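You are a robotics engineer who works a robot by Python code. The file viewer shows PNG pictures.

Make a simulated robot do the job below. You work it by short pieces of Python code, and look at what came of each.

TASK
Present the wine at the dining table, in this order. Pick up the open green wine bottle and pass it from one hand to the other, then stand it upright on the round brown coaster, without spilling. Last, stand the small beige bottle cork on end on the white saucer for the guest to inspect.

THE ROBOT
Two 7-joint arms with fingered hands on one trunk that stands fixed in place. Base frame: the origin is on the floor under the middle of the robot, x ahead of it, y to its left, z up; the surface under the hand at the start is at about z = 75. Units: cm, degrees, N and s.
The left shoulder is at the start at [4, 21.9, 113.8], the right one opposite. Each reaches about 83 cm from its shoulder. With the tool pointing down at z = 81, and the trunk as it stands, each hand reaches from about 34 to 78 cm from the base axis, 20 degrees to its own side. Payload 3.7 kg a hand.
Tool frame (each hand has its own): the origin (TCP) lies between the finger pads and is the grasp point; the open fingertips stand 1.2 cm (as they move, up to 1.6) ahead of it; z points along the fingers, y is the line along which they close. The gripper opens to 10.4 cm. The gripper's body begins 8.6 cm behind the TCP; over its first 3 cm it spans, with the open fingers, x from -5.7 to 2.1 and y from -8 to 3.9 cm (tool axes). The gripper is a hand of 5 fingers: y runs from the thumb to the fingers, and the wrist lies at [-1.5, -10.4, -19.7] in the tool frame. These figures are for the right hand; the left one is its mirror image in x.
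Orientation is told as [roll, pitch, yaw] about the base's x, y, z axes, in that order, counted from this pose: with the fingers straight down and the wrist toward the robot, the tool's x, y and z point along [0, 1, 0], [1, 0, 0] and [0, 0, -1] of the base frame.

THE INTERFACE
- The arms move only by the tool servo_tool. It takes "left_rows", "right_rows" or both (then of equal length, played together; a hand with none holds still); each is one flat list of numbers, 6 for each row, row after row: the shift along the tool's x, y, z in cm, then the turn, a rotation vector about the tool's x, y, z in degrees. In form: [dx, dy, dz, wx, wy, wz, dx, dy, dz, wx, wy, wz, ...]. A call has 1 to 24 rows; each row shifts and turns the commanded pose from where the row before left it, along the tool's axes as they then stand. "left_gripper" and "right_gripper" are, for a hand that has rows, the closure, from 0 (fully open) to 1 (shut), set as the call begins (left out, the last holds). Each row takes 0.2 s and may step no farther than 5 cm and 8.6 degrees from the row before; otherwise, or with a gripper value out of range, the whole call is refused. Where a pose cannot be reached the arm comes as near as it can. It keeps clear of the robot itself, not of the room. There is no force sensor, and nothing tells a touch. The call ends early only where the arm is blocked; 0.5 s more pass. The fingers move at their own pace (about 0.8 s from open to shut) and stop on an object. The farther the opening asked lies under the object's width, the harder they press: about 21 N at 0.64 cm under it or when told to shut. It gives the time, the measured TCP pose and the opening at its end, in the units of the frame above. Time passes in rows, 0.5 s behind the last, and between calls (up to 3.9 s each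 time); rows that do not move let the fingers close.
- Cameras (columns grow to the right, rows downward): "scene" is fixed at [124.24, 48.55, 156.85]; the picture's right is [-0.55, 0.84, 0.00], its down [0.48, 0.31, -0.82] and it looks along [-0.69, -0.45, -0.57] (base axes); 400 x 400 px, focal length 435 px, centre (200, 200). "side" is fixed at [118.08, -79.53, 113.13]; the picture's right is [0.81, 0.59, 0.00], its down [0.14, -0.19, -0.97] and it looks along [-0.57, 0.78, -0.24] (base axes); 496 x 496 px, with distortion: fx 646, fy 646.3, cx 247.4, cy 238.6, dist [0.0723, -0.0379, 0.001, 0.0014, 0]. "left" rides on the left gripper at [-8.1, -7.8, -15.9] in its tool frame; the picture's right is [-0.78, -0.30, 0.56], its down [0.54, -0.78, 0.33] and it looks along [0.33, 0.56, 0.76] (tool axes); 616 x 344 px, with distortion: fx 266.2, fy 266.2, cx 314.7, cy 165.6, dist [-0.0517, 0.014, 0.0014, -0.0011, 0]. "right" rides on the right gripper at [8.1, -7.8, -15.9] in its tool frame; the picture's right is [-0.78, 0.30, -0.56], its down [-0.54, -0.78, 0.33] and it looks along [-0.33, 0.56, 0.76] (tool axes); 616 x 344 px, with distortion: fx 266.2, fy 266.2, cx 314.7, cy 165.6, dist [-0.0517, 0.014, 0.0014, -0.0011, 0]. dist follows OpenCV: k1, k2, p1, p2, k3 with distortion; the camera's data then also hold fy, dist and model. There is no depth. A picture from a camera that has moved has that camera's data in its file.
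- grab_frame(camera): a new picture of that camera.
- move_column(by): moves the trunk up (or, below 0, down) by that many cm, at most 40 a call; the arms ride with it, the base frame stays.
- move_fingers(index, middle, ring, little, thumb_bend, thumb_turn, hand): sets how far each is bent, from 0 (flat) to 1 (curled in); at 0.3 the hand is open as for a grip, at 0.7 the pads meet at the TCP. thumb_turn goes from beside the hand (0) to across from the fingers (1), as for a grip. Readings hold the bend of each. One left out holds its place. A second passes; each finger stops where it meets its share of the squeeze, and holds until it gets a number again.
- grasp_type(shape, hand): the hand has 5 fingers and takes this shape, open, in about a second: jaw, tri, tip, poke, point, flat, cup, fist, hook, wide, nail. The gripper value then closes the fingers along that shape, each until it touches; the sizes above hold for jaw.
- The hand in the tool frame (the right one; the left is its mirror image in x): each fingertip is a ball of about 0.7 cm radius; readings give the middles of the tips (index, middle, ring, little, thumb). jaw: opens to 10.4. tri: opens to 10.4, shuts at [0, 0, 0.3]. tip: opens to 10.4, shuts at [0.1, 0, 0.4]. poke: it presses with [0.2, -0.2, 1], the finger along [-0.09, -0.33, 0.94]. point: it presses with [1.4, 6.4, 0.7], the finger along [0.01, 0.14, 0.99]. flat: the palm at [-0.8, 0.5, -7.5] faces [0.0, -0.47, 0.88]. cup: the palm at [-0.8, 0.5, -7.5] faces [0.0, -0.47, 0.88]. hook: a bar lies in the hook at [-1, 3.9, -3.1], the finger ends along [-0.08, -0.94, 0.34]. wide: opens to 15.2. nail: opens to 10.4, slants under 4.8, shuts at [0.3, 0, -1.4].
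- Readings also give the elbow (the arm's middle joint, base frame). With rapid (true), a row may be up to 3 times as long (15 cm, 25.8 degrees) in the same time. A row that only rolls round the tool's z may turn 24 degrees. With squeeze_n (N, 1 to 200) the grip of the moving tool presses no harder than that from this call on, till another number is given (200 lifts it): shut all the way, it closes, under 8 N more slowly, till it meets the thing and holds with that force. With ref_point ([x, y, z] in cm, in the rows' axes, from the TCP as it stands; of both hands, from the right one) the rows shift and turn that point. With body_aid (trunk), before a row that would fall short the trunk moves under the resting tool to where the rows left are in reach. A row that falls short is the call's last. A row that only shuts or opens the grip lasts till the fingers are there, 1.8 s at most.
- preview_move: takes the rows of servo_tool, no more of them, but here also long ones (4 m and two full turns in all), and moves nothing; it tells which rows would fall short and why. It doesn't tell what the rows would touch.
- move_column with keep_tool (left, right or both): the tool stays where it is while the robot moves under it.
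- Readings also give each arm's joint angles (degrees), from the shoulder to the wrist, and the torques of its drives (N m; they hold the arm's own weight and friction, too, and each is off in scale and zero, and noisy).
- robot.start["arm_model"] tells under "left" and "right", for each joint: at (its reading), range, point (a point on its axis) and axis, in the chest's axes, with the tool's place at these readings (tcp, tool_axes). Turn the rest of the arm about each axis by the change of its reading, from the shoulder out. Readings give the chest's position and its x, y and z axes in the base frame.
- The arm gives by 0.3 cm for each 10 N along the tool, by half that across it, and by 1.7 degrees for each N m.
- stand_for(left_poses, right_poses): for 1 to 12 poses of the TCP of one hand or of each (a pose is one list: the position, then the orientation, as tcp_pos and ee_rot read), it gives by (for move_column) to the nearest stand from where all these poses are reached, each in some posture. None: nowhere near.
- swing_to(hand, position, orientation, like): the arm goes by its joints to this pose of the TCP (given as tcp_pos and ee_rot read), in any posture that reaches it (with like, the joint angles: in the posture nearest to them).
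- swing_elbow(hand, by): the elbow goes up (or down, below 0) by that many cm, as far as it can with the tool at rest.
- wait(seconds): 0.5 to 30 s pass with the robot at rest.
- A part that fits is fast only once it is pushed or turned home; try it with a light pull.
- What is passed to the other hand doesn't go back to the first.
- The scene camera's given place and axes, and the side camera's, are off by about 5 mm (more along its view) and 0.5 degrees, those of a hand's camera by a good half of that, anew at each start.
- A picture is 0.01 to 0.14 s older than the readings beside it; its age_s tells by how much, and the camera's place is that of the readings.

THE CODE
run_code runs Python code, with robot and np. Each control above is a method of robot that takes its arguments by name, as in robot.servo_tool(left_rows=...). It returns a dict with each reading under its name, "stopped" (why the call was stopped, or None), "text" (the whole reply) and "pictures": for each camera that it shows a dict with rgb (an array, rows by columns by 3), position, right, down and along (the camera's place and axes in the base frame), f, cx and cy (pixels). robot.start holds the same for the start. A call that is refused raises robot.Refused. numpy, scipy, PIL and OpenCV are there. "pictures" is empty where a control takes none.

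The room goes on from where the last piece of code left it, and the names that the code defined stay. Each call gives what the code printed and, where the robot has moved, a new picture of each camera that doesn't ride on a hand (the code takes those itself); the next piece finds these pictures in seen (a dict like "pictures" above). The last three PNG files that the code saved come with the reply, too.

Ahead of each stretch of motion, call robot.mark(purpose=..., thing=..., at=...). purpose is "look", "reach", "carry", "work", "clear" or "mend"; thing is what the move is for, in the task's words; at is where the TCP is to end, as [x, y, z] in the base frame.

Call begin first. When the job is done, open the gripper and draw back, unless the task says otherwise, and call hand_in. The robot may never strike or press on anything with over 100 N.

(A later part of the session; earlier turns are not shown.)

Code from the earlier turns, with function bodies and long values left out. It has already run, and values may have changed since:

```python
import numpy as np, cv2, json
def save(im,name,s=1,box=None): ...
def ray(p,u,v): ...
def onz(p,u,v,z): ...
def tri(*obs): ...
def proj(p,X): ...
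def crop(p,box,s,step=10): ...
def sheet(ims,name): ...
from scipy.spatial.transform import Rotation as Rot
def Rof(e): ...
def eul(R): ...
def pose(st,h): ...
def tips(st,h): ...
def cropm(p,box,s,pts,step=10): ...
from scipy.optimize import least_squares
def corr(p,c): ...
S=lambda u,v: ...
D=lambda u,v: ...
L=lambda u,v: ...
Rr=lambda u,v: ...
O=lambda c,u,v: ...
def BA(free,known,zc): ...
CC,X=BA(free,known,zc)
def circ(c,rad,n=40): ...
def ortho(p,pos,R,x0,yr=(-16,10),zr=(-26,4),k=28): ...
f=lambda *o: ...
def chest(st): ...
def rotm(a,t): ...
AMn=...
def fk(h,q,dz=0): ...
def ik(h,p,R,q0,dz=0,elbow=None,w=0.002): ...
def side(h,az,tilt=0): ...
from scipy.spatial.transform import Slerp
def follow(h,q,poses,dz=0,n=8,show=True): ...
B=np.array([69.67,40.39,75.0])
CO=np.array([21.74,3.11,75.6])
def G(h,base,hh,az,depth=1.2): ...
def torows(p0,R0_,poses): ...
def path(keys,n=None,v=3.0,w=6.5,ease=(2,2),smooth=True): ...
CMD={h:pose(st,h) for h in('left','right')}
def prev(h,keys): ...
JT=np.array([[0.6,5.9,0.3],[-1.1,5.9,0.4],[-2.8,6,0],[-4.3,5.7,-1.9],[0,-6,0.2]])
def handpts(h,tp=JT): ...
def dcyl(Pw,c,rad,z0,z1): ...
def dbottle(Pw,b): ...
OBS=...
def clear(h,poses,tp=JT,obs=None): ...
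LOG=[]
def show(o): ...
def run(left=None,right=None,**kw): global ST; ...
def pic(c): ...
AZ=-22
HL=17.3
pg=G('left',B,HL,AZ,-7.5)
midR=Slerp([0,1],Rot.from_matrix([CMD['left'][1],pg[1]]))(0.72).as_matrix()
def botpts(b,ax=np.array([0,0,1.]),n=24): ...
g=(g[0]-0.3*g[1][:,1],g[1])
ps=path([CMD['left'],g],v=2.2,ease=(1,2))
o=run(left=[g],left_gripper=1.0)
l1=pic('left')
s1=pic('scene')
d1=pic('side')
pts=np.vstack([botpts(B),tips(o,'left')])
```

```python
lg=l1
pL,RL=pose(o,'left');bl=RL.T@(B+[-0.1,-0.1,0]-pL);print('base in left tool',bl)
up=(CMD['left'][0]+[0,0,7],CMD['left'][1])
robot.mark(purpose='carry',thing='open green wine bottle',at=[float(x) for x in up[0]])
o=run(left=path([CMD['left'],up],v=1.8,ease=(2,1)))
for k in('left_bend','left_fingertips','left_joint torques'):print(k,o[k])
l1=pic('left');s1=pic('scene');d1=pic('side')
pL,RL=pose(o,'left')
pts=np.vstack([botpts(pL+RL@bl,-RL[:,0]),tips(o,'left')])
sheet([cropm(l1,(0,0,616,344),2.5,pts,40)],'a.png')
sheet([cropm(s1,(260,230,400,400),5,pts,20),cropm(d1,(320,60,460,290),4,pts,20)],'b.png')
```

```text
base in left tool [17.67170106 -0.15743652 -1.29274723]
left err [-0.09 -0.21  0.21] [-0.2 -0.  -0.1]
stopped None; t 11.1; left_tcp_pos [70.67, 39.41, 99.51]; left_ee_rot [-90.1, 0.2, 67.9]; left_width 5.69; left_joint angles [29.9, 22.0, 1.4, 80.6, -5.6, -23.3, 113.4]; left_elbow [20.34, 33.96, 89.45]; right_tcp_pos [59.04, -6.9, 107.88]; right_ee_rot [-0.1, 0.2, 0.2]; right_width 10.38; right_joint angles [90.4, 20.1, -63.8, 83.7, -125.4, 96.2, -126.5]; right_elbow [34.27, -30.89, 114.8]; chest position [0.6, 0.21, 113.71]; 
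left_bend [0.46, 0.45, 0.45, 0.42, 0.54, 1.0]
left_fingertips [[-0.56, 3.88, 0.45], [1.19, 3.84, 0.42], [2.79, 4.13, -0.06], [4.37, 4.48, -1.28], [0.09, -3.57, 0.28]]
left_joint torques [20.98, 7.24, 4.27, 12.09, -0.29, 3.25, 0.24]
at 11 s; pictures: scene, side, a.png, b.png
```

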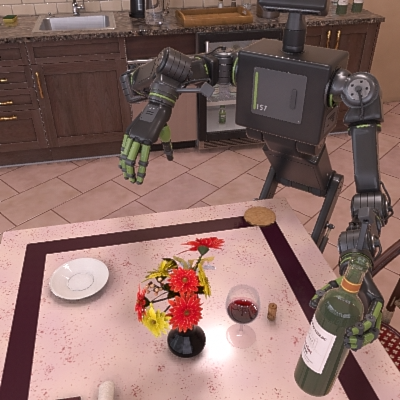

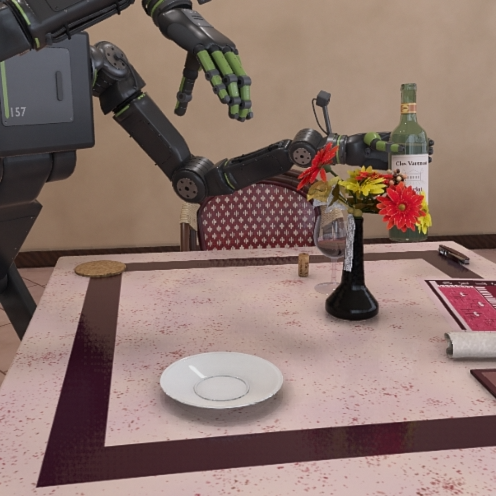

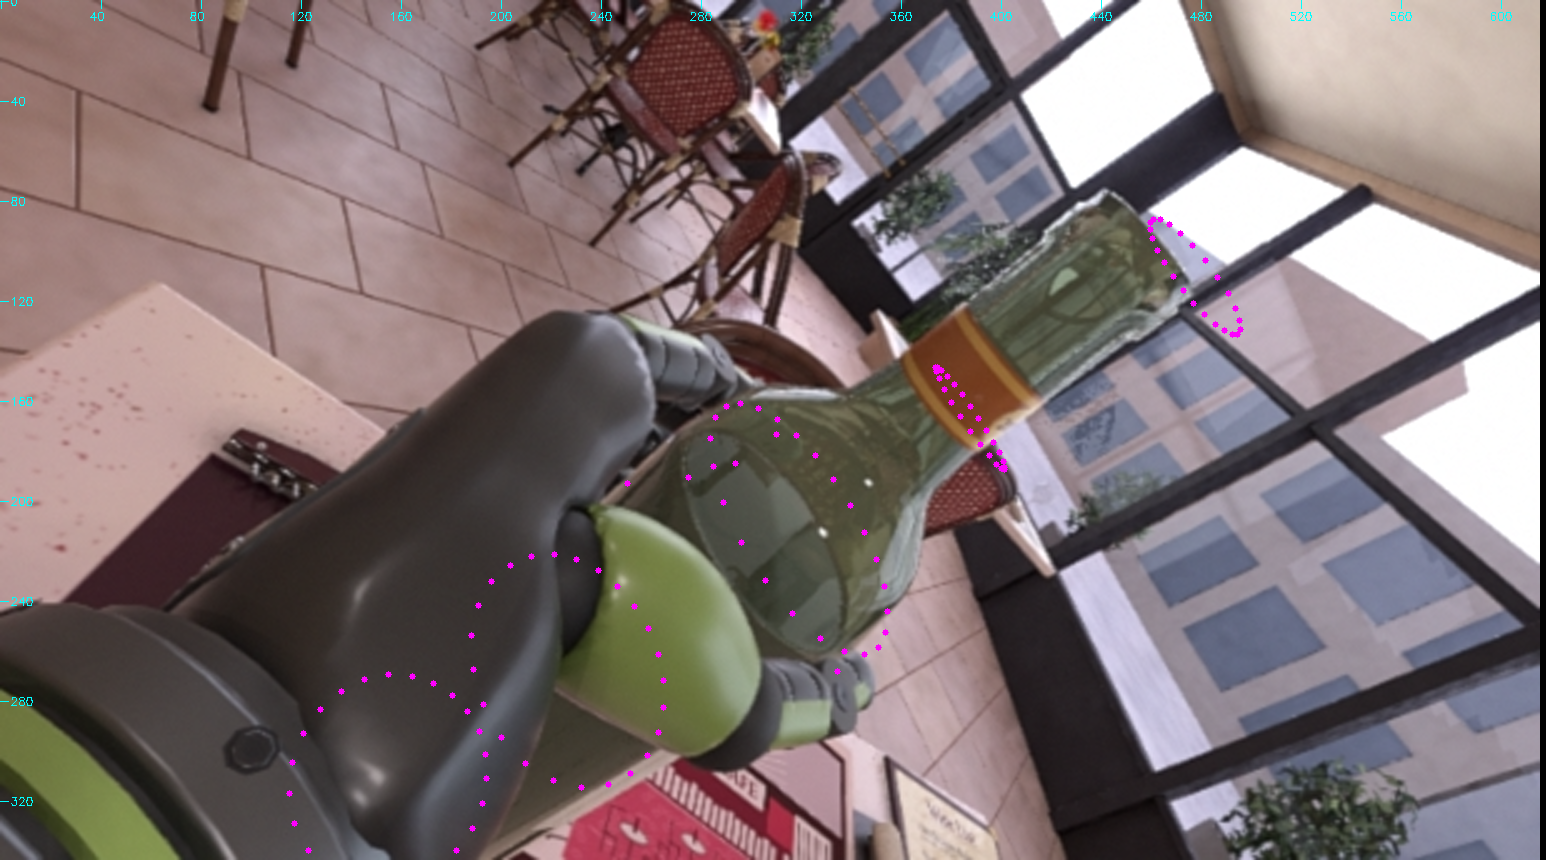

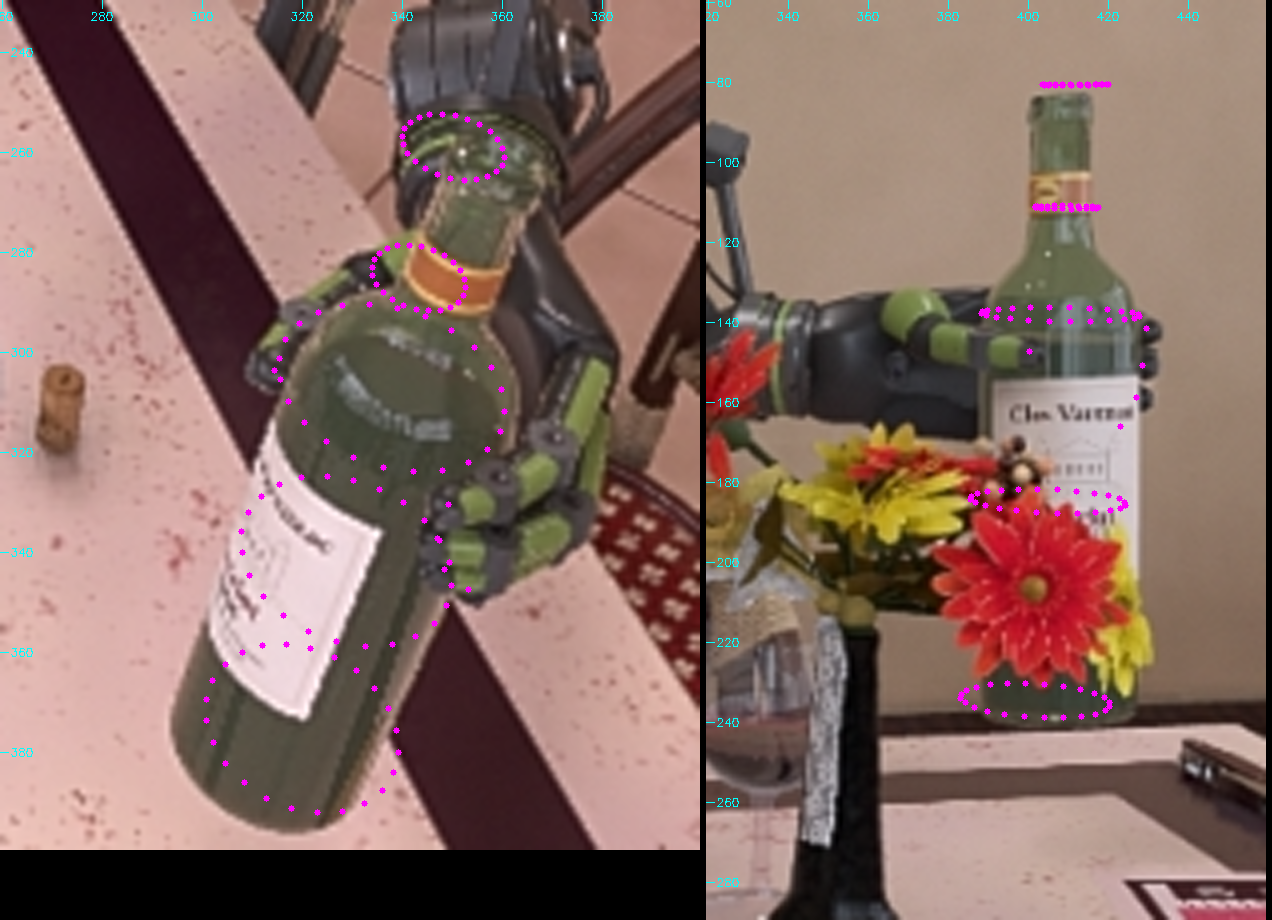

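```python
from scipy.ndimage import map_coordinates, gaussian_filter
PROF=np.array([(0,3.3),(0.4,3.6),(19,3.6),(20.2,3.4),(21.2,2.85),(22.2,2.0),(23.2,1.52),(24,1.43),(28.2,1.38),(28.4,1.5),(29.6,1.5)])
def axv(x): 
    a=np.array([x[3],x[4],1.]);return a/np.linalg.norm(a)
def sil(p,x,zs):
    a=axv(x);out=[]
    for sg in(1,-1):
        c=x[:3]+np.outer(zs,a);v=c-p['position'];vp=v-np.outer(v@a,a);dd=np.linalg.norm(vp,axis=1)[:,None];e=vp/dd;n=np.cross(a,e)
        rr=np.interp(zs,*PROF.T)[:,None]
        out.append(c+rr*(sg*n*np.sqrt(1-(rr/dd)**2)-e*rr/dd))
    return np.vstack(out)
def ring(x,z,n=24,rr=None):
    a=axv(x);e1=np.cross(a,[1,0,0.]);e1/=np.linalg.norm(e1);e2=np.cross(a,e1);t=np.linspace(0,2*np.pi,n,endpoint=False)
    rr=rr or np.interp(z,*PROF.T);return x[:3]+a*z+rr*(np.outer(np.cos(t),e1)+np.outer(np.sin(t),e2))
def drawb(p,x,box,sc,extra=None,step=20):
    pts=np.vstack([sil(p,x,np.arange(.5,29.6,1.)),ring(x,0.1),ring(x,29.6,12)]+([extra] if extra is not None else []))
    im=crop(p,box,sc,step)
    for u,v in proj(p,pts): cv2.circle(im,(int((u-box[0]+.5)*sc),int((v-box[1]+.5)*sc)),2,(255,0,255),-1)
    return im
def fitb(edges,points,x0):
    # edges: (cam,u,v) on the outline; points: (cam,u,v,height on the axis)
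    def f(x):
        a=axv(x);res=[]
        for p,u,v in edges:
            o_,dv=ray(p,u,v);n=np.cross(dv,a);n/=np.linalg.norm(n)
            t=np.linalg.lstsq(np.c_[a,-dv],o_-x[:3],rcond=None)[0]
            res.append(abs((o_-x[:3])@n)-np.interp(t[0],*PROF.T))
        for p,u,v,z in points:
            o_,dv=ray(p,u,v);w=x[:3]+a*z-o_;res+=list(w-dv*(w@dv))
        return np.array(res)
    o_=least_squares(f,x0);x=o_.x
    print('base',x[:3].round(2),'tilt xy deg',np.degrees(np.arctan(x[3:])).round(1),'rms',o_.fun.std().round(3));return x
xb=fitb([(s1,294,370),(s1,301.5,353),(s1,331.5,387),(s1,343,363.5),(d1,391,165),(d1,427.5,170),(d1,427,235)],
 [(l1,459,98,29.6),(l1,388,151,25.2),(d1,408.2,83.5,29.6),(d1,408,107.5,25.2),(s1,358.8,262,29.6),(d1,407.7,236,0)],np.r_[pL+RL@bl,0,0])
print('tool: base',RL.T@(xb[:3]-pL),'axis',RL.T@axv(xb))
sheet([drawb(l1,xb,(200,50,520,344),3)],'a.png')
sheet([drawb(s1,xb,(260,230,400,400),5),drawb(d1,xb,(320,60,460,290),4)],'b.png')
```

```text
base [71.07 38.92 81.51] tilt xy deg [-5.1  3.8] rms 0.148
tool: base [18.00367075 -0.24490405  0.52245145] axis [-0.99421301  0.02389069 -0.10473647]
at 11 s; pictures: a.png, b.png
```

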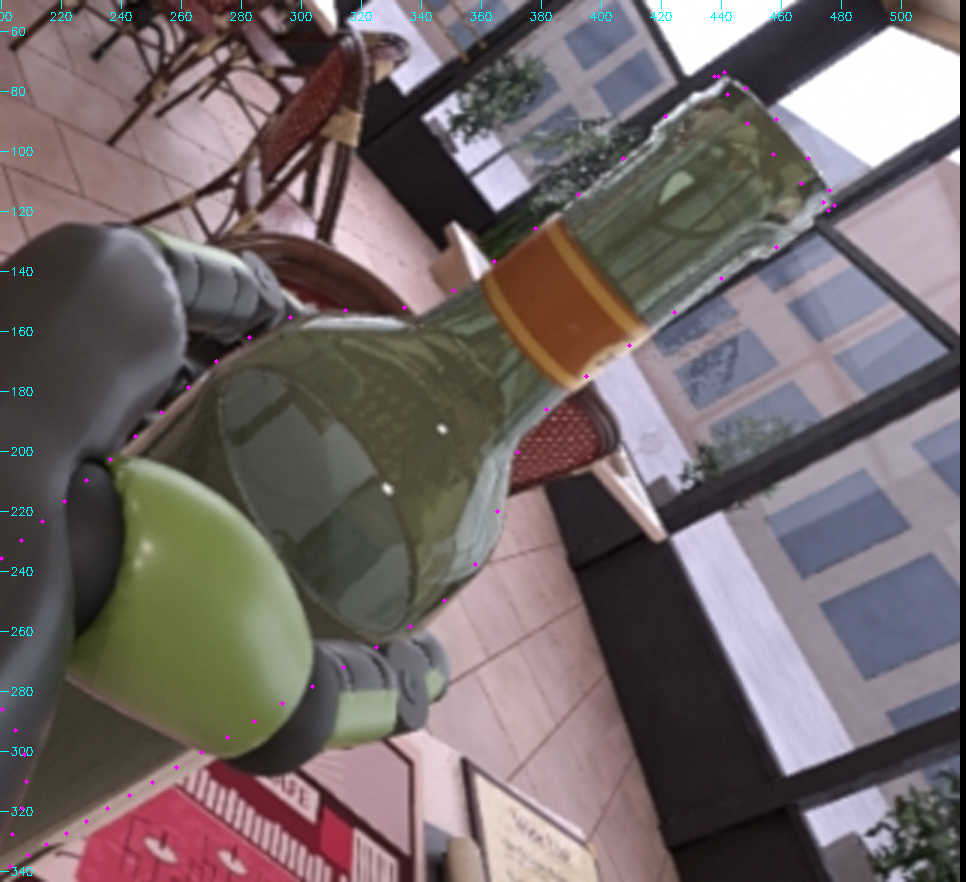

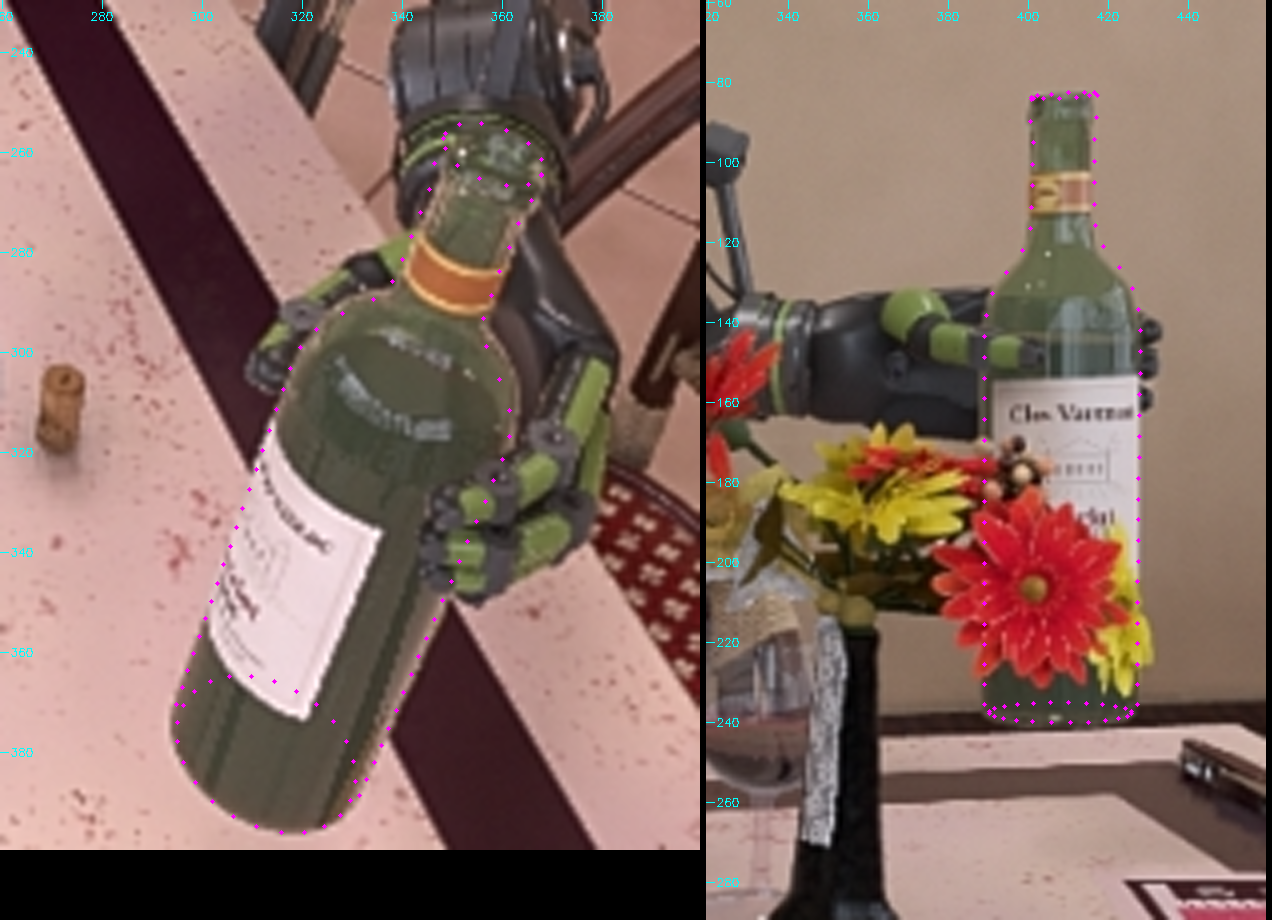

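```python
bl=RL.T@(xb[:3]-pL);al=RL.T@axv(xb)
def scan(h,p,R,dz=0,N=60):
    rng=np.random.default_rng(0);m=AMn[h];out=[]
    for i in range(N):
        q0=rng.uniform(m['rng'][:,0],m['rng'][:,1]);q0[:4]=rng.uniform([-20,0,-100,40],[90,90,30,130])
        q,e=ik(h,p,R,q0,dz,w=0.0005)
        if e<.05: out.append((fk(h,q,dz)[2][3],q))
    out.sort(key=lambda t:(np.sign(t[1][5]),t[0][2]));last=None
    for e,q in out:
        if last is None or np.linalg.norm(e-last[0])>4 or np.abs(q-last[1]).max()>60: print('  elbow',e.round(0),q.round(0));last=(e,q)
def down(yaz,phi,pitch=0):
    return Rof([0,0,yaz])@Rot.from_euler('y',phi,degrees=True).as_matrix()@Rot.from_euler('x',pitch,degrees=True).as_matrix()
print(down(75,-25).round(2))
H=np.array([45,2,81.5]);HR=9.7
for n,(p,R) in dict(hand=G('right',H,HR,70,2.1),co=G('right',CO,HR,115,2.1),cork=(np.array([56.4,23.7,78.3]),down(75,-28)),sau=(np.array([72.85,-22.8,78.9]),down(36,-28))).items():
    print(n);scan('right',p,R)
```

```text
[[-0.88  0.26  0.41]
 [ 0.23  0.97 -0.11]
 [-0.42  0.   -0.91]]
hand
  elbow [  3. -21.  82.] [ -6.  -0. -21. 114.  32. -23.  58.]
  elbow [  5. -25.  82.] [ -2.   7. -28. 114.  15. -19.  82.]
  elbow [  2. -19.  82.] [ -7.  -4. -19. 114.  37. -25.  49.]
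  elbow [  5. -27.  82.] [ -1.  10. -30. 114.   6. -18.  92.]
  elbow [  9. -32.  84.] [  7.  20. -42. 114. -25. -21. 134.]
  elbow [  0. -10.  85.] [-11. -22.  -6. 114.  49. -39.  22.]
  elbow [ 11. -33.  85.] [ 11.  24. -47. 114. -33. -23. 146.]
  elbow [ 16. -37.  89.] [ 24.  32. -64. 114. -47. -33. 171.]
  elbow [ 22. -39.  94.] [  43.   37.  -86.  114.  -51.  -47. -171.]
  elbow [ 27. -39.  99.] [  58.   35. -104.  114.  -50.  -56. -161.]
  elbow [ 35. -28. 113.] [  91.   14. -146.  114.  -37.  -84. -130.]
  elbow [  3. -22.  82.] [  -5.    2.  -23.  114. -153.   21. -116.]
  elbow [  1. -17.  82.] [  -8.   -7.  -16.  114. -139.   27. -138.]
  elbow [  8. -30.  83.] [  4.  18. -38. 114. 163.  19. -57.]
  elbow [  0. -10.  85.] [ -11.  -22.   -6.  114. -131.   39. -158.]
  elbow [ 11. -33.  85.] [ 10.  24. -46. 114. 148.  23. -36.]
  elbow [ 14. -36.  87.] [ 18.  29. -57. 114. 137.  29. -17.]
  elbow [ 17. -38.  90.] [ 26.  33. -67. 114. 132.  35.  -6.]
  elbow [ 22. -39.  94.] [ 42.  36. -85. 114. 129.  46.   8.]
  elbow [ 25. -39.  97.] [ 52.  36. -97. 114. 130.  53.  15.]
co
  elbow [ -9. -24.  85.] [-28.   4. -12. 120.  87. -66.   2.]
  elbow [ -8. -28.  85.] [-26.  12. -18. 120.  91. -57.   2.]
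  elbow [ -9. -23.  85.] [-28.   3. -11. 120.  86. -67.   2.]
  elbow [ -6. -31.  85.] [-23.  19. -24. 120.  96. -49.   2.]
  elbow [ -9. -12.  86.] [-29. -18.   2. 120.  76. -89.  -1.]
  elbow [  0. -39.  87.] [-12.  35. -41. 120. 112. -29.  -6.]
  elbow [  5. -42.  89.] [  0.  43. -57. 120. 135. -18. -24.]
  elbow [ 12. -44.  93.] [  19.   48.  -80.  120. -163.  -14.  -80.]
  elbow [ 17. -44.  95.] [  37.   48. -101.  120. -124.  -22. -114.]
  elbow [ 26. -41. 100.] [  61.   39. -131.  120. -101.  -41. -129.]
  elbow [  1. -40.  88.] [ -9.  37. -45. 120. -64.  26. 171.]
  elbow [  6. -43.  90.] [  3.  44. -60. 120. -37.  17. 149.]
  elbow [ 10. -44.  92.] [ 13.  47. -73. 120.  -4.  14. 119.]
  elbow [ 14. -44.  93.] [ 25.  49. -87. 120.  34.  16.  85.]
  elbow [ 18. -44.  96.] [  38.   48. -102.  120.   57.   22.   65.]
cork
  elbow [ 29.  -8. 100.] [ 61. -22. -74.  38.  37. -42. -18.]
  elbow [ 31.  -8. 104.] [  71.  -21. -100.   38.   56.  -34.   -6.]
  elbow [ 29.  -8. 100.] [  61.  -22.  -74.   38. -144.   42.  162.]
sau
  elbow [ 30. -22.  96.] [ 52.  -0.   3.  43.   3. -51. -49.]
  elbow [ 31. -26.  97.] [ 54.   9. -24.  43.  20. -49. -35.]
  elbow [ 32. -15. 100.] [ 60. -16.  51.  43. -28. -47. -73.]
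  elbow [ 31. -30. 100.] [ 60.  17. -51.  43.  37. -44. -22.]
  elbow [ 32. -31. 103.] [ 69.  21. -77.  43.  51. -37. -12.]
  elbow [ 34. -31. 108.] [  80.   20. -109.   43.   70.  -27.   -1.]
  elbow [ 31. -26.  97.] [  54.    8.  -19.   43. -163.   49.  143.]
  elbow [ 31. -17.  98.] [ 56. -11.  34.  43. 163.  49. 115.]
  elbow [ 31. -29.  99.] [  59.   16.  -46.   43. -147.   45.  156.]
  elbow [ 32. -14. 100.] [ 62. -17.  57.  43. 149.  46. 104.]
  elbow [ 32. -30. 100.] [  62.   18.  -56.   43. -141.   43.  160.]
  elbow [ 32. -14. 101.] [ 63. -17.  59.  43. 148.  45. 103.]
  elbow [ 32. -31. 101.] [  64.   19.  -63.   43. -137.   41.  163.]
  elbow [ 33. -13. 103.] [ 68. -19.  74.  43. 139.  42.  97.]
at 11 s; pictures: none, as the robot has not moved
```

```python
TP5=np.array([[0.6,3.0,0.6],[-1.1,3.0,0.6],[-2.8,3.0,0],[-4.3,3.3,-1.3],[0,-3,0.4]])
CK=np.array([56.4,23.7,78.4])
def armclear(h,q,f,dz=0):
    pts=fk(h,q,dz)[2];W=np.vstack([np.linspace(pts[1],pts[3],10),np.linspace(pts[3],pts[5],10)]);return (f(W)-5).min()
mR=AMn['right']['rng']
for yaz in(-50,-30,0,30,50,70,90):
  for phi in(-35,-25,-15,0,15,30,45):
    R=down(yaz,phi);c=clear('right',[(CK,R)],TP5,{k:OBS[k] for k in('glass','table','flowers')})
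    if c['glass'][0]<0.8: continue
    row=f"yaz {yaz} phi {phi} glass {c['glass'][0]} table {c['table'][0]}"
    for dz in(0,-6):
        q,e=ik('right',CK,R,np.array([65,-15,-85,45,45,-40,10.]),dz,w=.0005)
        row+=f" | dz{dz} e{e:.1f} {q.round(0).astype(int)} bot {armclear('right',q,lambda W:dbottle(W,CO),dz):.1f}"
    print(row)
```

```text
yaz -50 phi 15 glass 1.3 table 1.8 | dz0 e7.6 [ 67 -22 -90  48  29 -83 129] bot 4.8 | dz-6 e7.0 [ 75 -22 -90  51  37 -88 129] bot 5.0
yaz -50 phi 30 glass 1.8 table 1.2 | dz0 e4.8 [ 62 -22 -90  49  17 -78 140] bot 2.9 | dz-6 e4.1 [ 70 -22 -90  53  24 -84 139] bot 3.7
yaz -50 phi 45 glass 2.1 table 0.5 | dz0 e2.7 [ 57 -22 -90  49   1 -74 153] bot 1.0 | dz-6 e1.8 [ 64 -22 -90  54   9 -80 151] bot 2.3
yaz -30 phi 30 glass 0.9 table 1.2 | dz0 e1.1 [ 63 -22 -90  45  18 -65 124] bot 3.5 | dz-6 e0.2 [ 71 -22 -90  49  26 -70 123] bot 4.2
yaz -30 phi 45 glass 1.3 table 0.5 | dz0 e0.0 [ 44 -20 -65  51 -16 -56 123] bot 0.5 | dz-6 e0.0 [ 46 -20 -60  61 -13 -65 116] bot 1.0
yaz 50 phi -35 glass 1.6 table 1.8 | dz0 e3.2 [ 64 -22 -90  47  17 -57  27] bot 3.6 | dz-6 e2.5 [ 72 -22 -90  51  25 -62  25] bot 4.2
yaz 50 phi -25 glass 1.0 table 1.9 | dz0 e2.3 [ 67 -22 -90  43  30 -52  25] bot 5.1 | dz-6 e1.5 [ 75 -22 -90  47  38 -57  24] bot 5.3
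yaz 70 phi -35 glass 2.9 table 1.8 | dz0 e0.1 [ 65 -22 -90  42  29 -42   4] bot 4.5 | dz-6 e0.0 [ 73 -19 -92  51  36 -48   6] bot 5.9
yaz 70 phi -25 glass 2.5 table 1.9 | dz0 e0.3 [ 68 -22 -90  37  49 -39  -5] bot 6.1 | dz-6 e0.0 [ 74 -20 -86  45  50 -47  -4] bot 6.6
yaz 70 phi -15 glass 2.1 table 1.9 | dz0 e0.8 [ 70 -22 -90  32  69 -38 -17] bot 7.4 | dz-6 e0.0 [ 74 -22 -80  35  64 -47 -17] bot 6.5
yaz 90 phi -35 glass 4.3 table 1.8 | dz0 e0.0 [ 68 -16 -93  45  56 -30 -29] bot 7.8 | dz-6 e0.0 [ 74 -13 -90  53  56 -37 -25] bot 8.8
yaz 90 phi -25 glass 4.1 table 1.9 | dz0 e0.0 [ 65 -21 -76  31  68 -39 -51] bot 6.4 | dz-6 e0.0 [ 71 -17 -77  42  67 -45 -42] bot 8.0
yaz 90 phi -15 glass 2.3 table 1.9 | dz0 e1.5 [ 71 -22 -90  25  97 -41 -57] bot 7.8 | dz-6 e0.6 [ 78 -22 -90  27  99 -46 -54] bot 7.4
at 11 s; pictures: none, as the robot has not moved
```

```python
qR=np.array(ST['right_joint angles'],float)
H=np.array([45,2,81.5]);HR=9.7;AR=70
pre=G('right',H,HR,AR,-9)
CKp=(CK,down(85,-28))
for el in([0,-36,86],[8,-42,90],[15,-45,95]):
    q1,e=ik('right',*pre,np.array([5,35,-45,120,-20,-20,120.]),elbow=np.array(el,float),w=.0003)
    print('== pre',q1.round(0),e,fk('right',q1)[2][3].round(0))
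    tr=[fk('right',qR+(q1-qR)*t)[:2] for t in np.linspace(0,1,21)]
    print([tuple(p.round(0).astype(int).tolist()) for p,_ in tr[::3]]);print(clear('right',tr))
    q=follow('right',q1,[G('right',H,HR,AR,2.1),G('right',CO+[0,0,3],HR,112,2.1),G('right',CO,HR,112,2.1),G('right',CO,HR,112,-7),(np.array([40,-3,88.]),down(75,50)),(np.array([49,15,89.]),down(85,-15)),(CK+[0,0,5],CKp[1]),CKp])
```

```text
== pre [-11.  29. -21. 124.  23. -11.  89.] 0.0001411833580907643 [  1. -37.  86.]
[(59, -7, 108), (51, 5, 103), (45, 10, 105), (44, 9, 109), (46, 4, 108), (47, 0, 102), (45, -4, 96)]
{'glass': (16.0, 4), 'flowers': (5.9, 3), 'cork': (23.5, 5), 'table': (9.5, 20), 'bottle': (31.7, 5)}
right [45.7  4.  91.2] q [ -2.   8. -28. 114.  13. -19.  84.] err 0.00/0.00 elbow [  5. -25.  82.] wrist [ 29. -11.  90.]
right [21.   5.1 88.3] q [ 15.  49. -74. 127.  25.   8.  91.] err 0.00/0.00 elbow [ 10. -45.  93.] wrist [ 19. -17.  87.]
right [21.   5.1 85.3] q [ 15.  48. -77. 121.  24.  13.  91.] err 0.00/0.00 elbow [ 10. -44.  92.] wrist [ 19. -17.  84.]
right [24.4 -3.4 85.3] q [ 26.  61. -84. 117.  21.  28. 103.] err 0.00/0.00 elbow [ 12. -49.  99.] wrist [ 22. -26.  84.]
right [40. -3. 88.] q [  86.   28. -112.   74.  -21.   65.  139.] err 0.00/0.00 elbow [ 33. -35. 111.] wrist [ 53. -17. 100.]
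right [49. 15. 89.] q [ 114.   -7. -134.   82.  -52.   13.  156.] err 0.00/0.00 elbow [ 33. -16. 125.] wrist [ 44.   5. 108.]
right [56.4 23.7 83.4] q [  91.  -22. -128.   46.  -76.   20.  159.] err 0.00/0.00 elbow [ 33.  -9. 113.] wrist [ 48.  14. 102.]
right [56.4 23.7 78.4] q [  80.  -22. -120.   38.  -87.   22.  154.] err 0.00/0.00 elbow [ 32.  -8. 108.] wrist [48. 14. 97.]
== pre [ -0.  44. -38. 124. -49. -17. 171.] 0.00043959759744263596 [  5. -43.  90.]
[(59, -7, 108), (56, 1, 102), (54, 5, 100), (52, 5, 98), (49, 3, 95), (45, 1, 93), (43, -2, 92)]
{'glass': (14.2, 7), 'flowers': (5.3, 4), 'cork': (20.6, 9), 'table': (9.5, 20), 'bottle': (33.3, 7)}
right [45.7  4.  91.2] q [ 16.  28. -54. 114. -41. -28. 159.] err 0.00/0.00 elbow [ 13. -35.  87.] wrist [ 29. -11.  90.]
right [21.   5.1 88.3] q [  2.  46. -59. 127. -46.  10. 159.] err 0.00/0.00 elbow [  6. -43.  90.] wrist [ 19. -17.  87.]
right [21.   5.1 85.3] q [ -3.  42. -55. 121. -45.  16. 155.] err 0.00/0.00 elbow [  4. -42.  89.] wrist [ 19. -17.  84.]
right [24.4 -3.4 85.3] q [ -9.  50. -39. 117. -35.  31. 152.] err 0.00/0.00 elbow [  2. -45.  93.] wrist [ 22. -26.  84.]
right [40. -3. 88.] q [ 58.  27. -62.  74. -62.  83. 160.] err 0.00/0.00 elbow [ 29. -35.  99.] wrist [ 53. -17. 100.]
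right [49. 15. 89.] q [  74.    5.  -78.   82. -114.   58.  165.] err 0.00/0.00 elbow [ 35. -23. 105.] wrist [ 44.   5. 108.]
right [56.4 23.7 83.4] q [  71.  -17.  -83.   46. -121.   42.  152.] err 0.00/0.00 elbow [ 32. -11. 104.] wrist [ 48.  14. 102.]
right [56.4 23.7 78.4] q [  66.  -19.  -84.   38. -121.   36.  147.] err 0.00/0.00 elbow [ 31. -10. 102.] wrist [48. 14. 97.]
== pre [ -0.  44. -38. 124. -49. -17. 171.] 0.00295617952951857 [  5. -43.  90.]
[(59, -7, 108), (56, 1, 102), (54, 5, 100), (52, 5, 98), (49, 3, 95), (45, 1, 93), (43, -2, 92)]
{'glass': (14.2, 7), 'flowers': (5.3, 4), 'cork': (20.6, 9), 'table': (9.5, 20), 'bottle': (33.3, 7)}
right [45.7  4.  91.2] q [ 16.  28. -54. 114. -41. -28. 159.] err 0.00/0.00 elbow [ 13. -35.  87.] wrist [ 29. -11.  90.]
right [21.   5.1 88.3] q [  2.  46. -59. 127. -46.  10. 159.] err 0.00/0.00 elbow [  6. -43.  90.] wrist [ 19. -17.  87.]
right [21.   5.1 85.3] q [ -3.  42. -55. 121. -45.  16. 155.] err 0.00/0.00 elbow [  4. -42.  89.] wrist [ 19. -17.  84.]
right [24.4 -3.4 85.3] q [ -9.  50. -39. 117. -35.  31. 152.] err 0.00/0.00 elbow [  2. -45.  93.] wrist [ 22. -26.  84.]
right [40. -3. 88.] q [ 58.  27. -62.  74. -62.  83. 160.] err 0.00/0.00 elbow [ 29. -35.  99.] wrist [ 53. -17. 100.]
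right [49. 15. 89.] q [  74.    5.  -78.   82. -114.   58.  165.] err 0.00/0.00 elbow [ 35. -23. 105.] wrist [ 44.   5. 108.]
right [56.4 23.7 83.4] q [  71.  -17.  -83.   46. -121.   42.  152.] err 0.00/0.00 elbow [ 32. -11. 104.] wrist [ 48.  14. 102.]
right [56.4 23.7 78.4] q [  66.  -19.  -84.   38. -121.   36.  147.] err 0.00/0.00 elbow [ 31. -10. 102.] wrist [48. 14. 97.]
at 11 s; pictures: none, as the robot has not moved
```

```python
q1,e=ik('right',*pre,np.array([-8,34,-26,124,-5,-11,120.]),w=.002)
print(q1.round(0),e,fk('right',q1)[2][3].round(0),eul(pre[1]),pre[0])
tr=[fk('right',qR+(q1-qR)*t)[:2] for t in np.linspace(0,1,31)];c=clear('right',tr);print(c)
assert min(v[0] for v in c.values())>4
robot.mark(purpose='reach',thing='open green wine bottle (to take it from the left hand)',at=[float(x) for x in pre[0]])
o=robot.swing_to(hand='right',position=[float(x) for x in pre[0]],orientation=[float(x) for x in eul(pre[1])],like=[float(x) for x in q1])
ST=o;show(o);print(o['text'][:300])
CMD['right']=pre
l2=pic('left');r2=pic('right')
pL,RL=pose(o,'left');a_=RL@al;xb=np.r_[pL+RL@bl,a_[:2]/a_[2]]
sheet([drawb(l2,xb,(200,50,520,344),3)],'a.png')
sheet([crop(r2,(0,0,616,344),2,40)],'b.png')
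print(o['left_bend'],o['left_fingertips'])
```

```text
[ -9.  34. -26. 124.  -5. -10. 120.] 1.6246745901254953e-05 [  2. -39.  87.] [ 90.   0. -20.] [41.92181871 -6.45723359 91.2       ]
{'glass': (15.2, 7), 'flowers': (5.5, 5), 'cork': (22.4, 9), 'table': (9.5, 30), 'bottle': (32.0, 9)}
stopped None; t 17.8; left_tcp_pos [70.72, 39.37, 99.52]; left_ee_rot [-90.1, 0.1, 67.9]; left_width 5.76; left_joint angles [30.3, 22.3, 0.8, 80.0, -6.0, -23.2, 114.3]; left_elbow [20.49, 34.13, 89.35]; right_tcp_pos [41.92, -6.44, 91.14]; right_ee_rot [89.9, 0.1, -19.9]; right_width 10.38; right_joint angles [-2.0, 42.9, -36.0, 124.8, -44.3, -15.4, 165.8]; right_elbow [4.78, -42.63, 89.92]; chest position [0.39, 0.19, 113.69]; 
t: 17.8
left_tcp_pos: [70.72, 39.37, 99.52]
left_ee_rot: [-90.1, 0.1, 67.9]
left_width: 5.76
left_shape: jaw
left_bend: [0.46, 0.46, 0.45, 0.43, 0.52, 1.0]
left_fingertips: [[-0.56, 3.88, 0.45], [1.19, 3.84, 0.42], [2.79, 3.97, -0.07], [4.41, 4.4, -1.3], [0.03, -3.55, 0.34]]
left_joint angles: [30.3
[0.46, 0.46, 0.45, 0.43, 0.52, 1.0] [[-0.56, 3.88, 0.45], [1.19, 3.84, 0.42], [2.79, 3.97, -0.07], [4.41, 4.4, -1.3], [0.03, -3.55, 0.34]]
at 18 s; pictures: scene, side, a.png, b.png
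```

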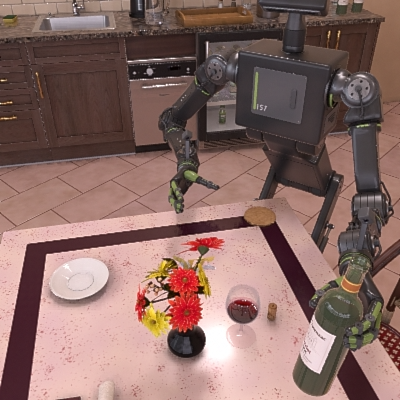

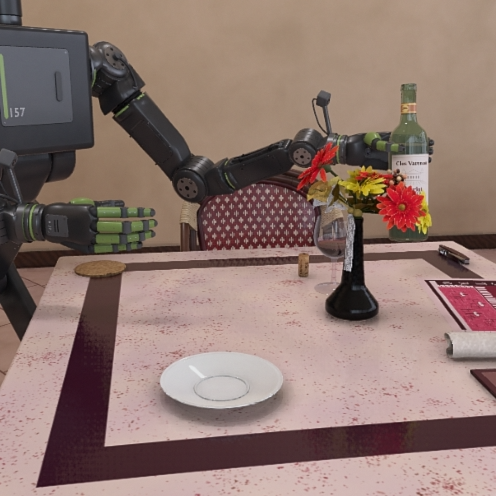

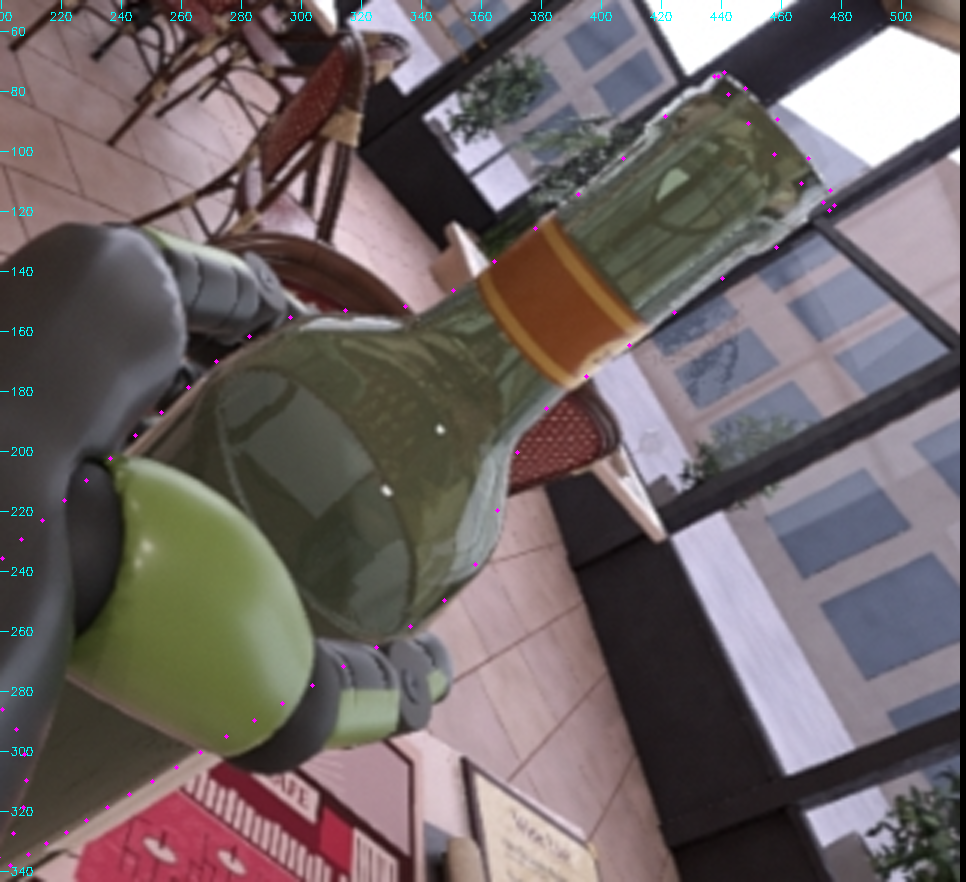

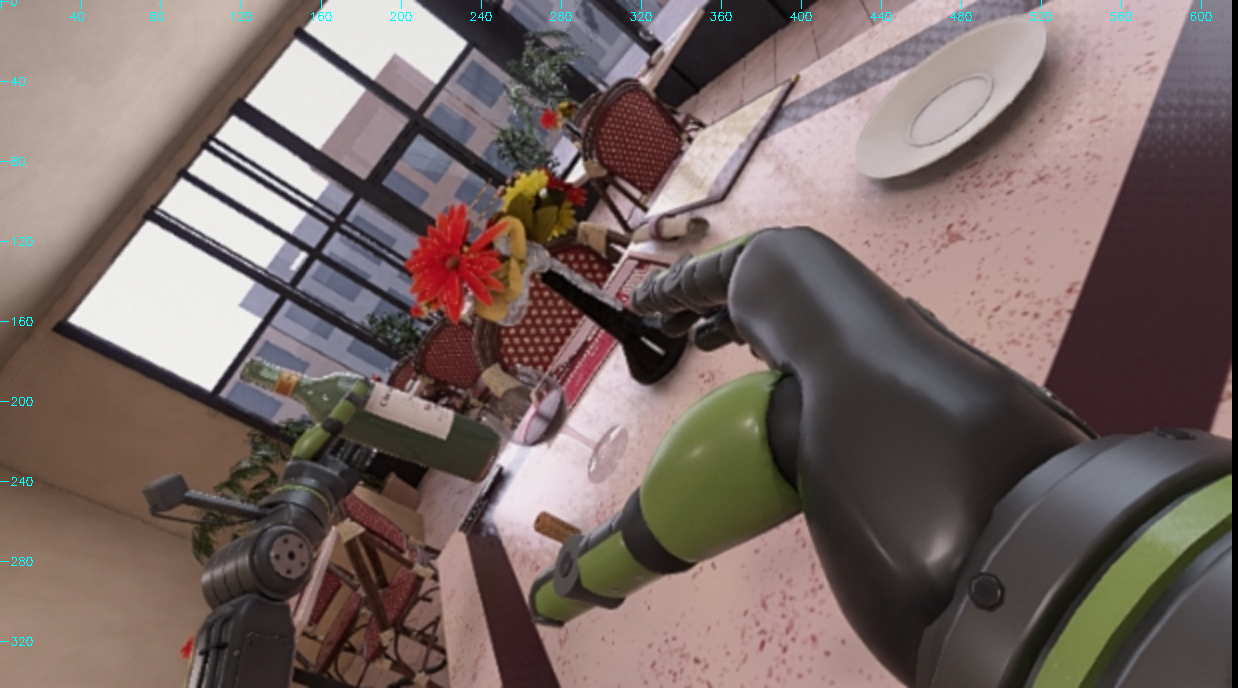

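```python
def GL(base,az):
    R=side('left',az);return np.array(base,float)-R@bl,R
keys=[CMD['left'],GL([58,34.5,82],-32),GL([49,21,82],-46),GL([45.3,1.5,81.5],-60)]
ps=path(keys,v=3.2,ease=(3,4));print(len(ps))
ob={k:OBS[k] for k in('glass','flowers','cork','table')}
Sr=handpts('right');Wr=CMD['right'][0]+Sr[:,:3]@CMD['right'][1].T
ob['righthand']=lambda W:(np.linalg.norm(W[:,None]-Wr[None],axis=2)-Sr[:,3]).min(1)
print(clear('left',ps,np.array(o['left_fingertips'])*[-1,1,1],ob))
for n,f in ob.items():
    print(n,min(f(botpts(p+R@bl,R@al)).min() for p,R in ps).round(1))
q=follow('left',np.array(o['left_joint angles'],float),keys[1:])
t=robot.preview_move(left_rows=torows(*CMD['left'],ps))['text'];print(t)
assert 'every row is in reach' in t
robot.mark(purpose='carry',thing='open green wine bottle',at=[float(x) for x in ps[-1][0]])
o=run(left=ps)
l3=pic('left');r3=pic('right');s3=pic('scene');d3=pic('side')
pL,RL=pose(o,'left');a_=RL@al;xb=np.r_[pL+RL@bl,a_[:2]/a_[2]]
print(o['left_bend'],o['left_fingertips'])
sheet([drawb(l3,xb,(200,50,520,344),3)],'a.png')
sheet([drawb(r3,xb,(0,0,616,344),2.5,step=40)],'b.png')
sheet([drawb(s3,xb,(160,110,290,270),6),drawb(d3,xb,(110,50,250,290),4)],'c.png')
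```

```text
20
{'glass': (12.0, 11), 'flowers': (11.2, 14), 'cork': (16.1, 11), 'table': (17.7, 0), 'righthand': (9.5, 19)}
glass 7.6
flowers 12.2
cork 3.1
table 6.0
righthand 6.6
left [ 57.7  35.  100. ] q [  5.  33.   5. 111.   6. -28. 117.] err 0.00/0.00 elbow [ 8. 40. 88.] wrist [35. 37. 99.]
left [ 48.8  21.5 100. ] q [ -7.  31.  -1. 131.   5. -31. 116.] err 0.00/0.00 elbow [ 3. 38. 86.] wrist [28. 28. 99.]
left [45.3  2.1 99.5] q [ -0.  13. -27. 132.  -7. -37. 107.] err 0.00/0.00 elbow [ 6. 28. 83.] wrist [26. 14. 98.]
every row is in reach
left fingertips at the last pose, as now bent (base frame): [[48.7, 3.6, 100.2], [48.7, 3.6, 98.5], [48.6, 4.0, 96.9], [48.3, 5.3, 95.3], [42.2, 0.0, 99.7]]
left err [-0.14 -0.15  0.2 ] [0.2 0.1 0. ]
stopped None; t 22.9; left_tcp_pos [45.11, 1.92, 99.7]; left_ee_rot [-89.8, 0.0, 30.0]; left_width 5.68; left_joint angles [-0.3, 13.0, -27.1, 132.9, -7.7, -37.9, 107.4]; left_elbow [5.55, 28.23, 83.08]; right_tcp_pos [41.83, -6.53, 91.3]; right_ee_rot [90.0, 0.1, -19.9]; right_width 10.38; right_joint angles [-2.1, 42.6, -35.9, 124.3, -44.5, -15.0, 165.9]; right_elbow [4.76, -42.56, 89.63]; chest position [0.04, -0.08, 113.74]; 
[0.46, 0.46, 0.45, 0.43, 0.52, 1.0] [[-0.62, 3.83, 0.41], [1.19, 3.84, 0.42], [2.79, 3.97, -0.07], [4.33, 4.45, -1.36], [0.37, -3.58, 0.35]]
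at 23 s; pictures: scene, side, a.png, b.png, c.png
```

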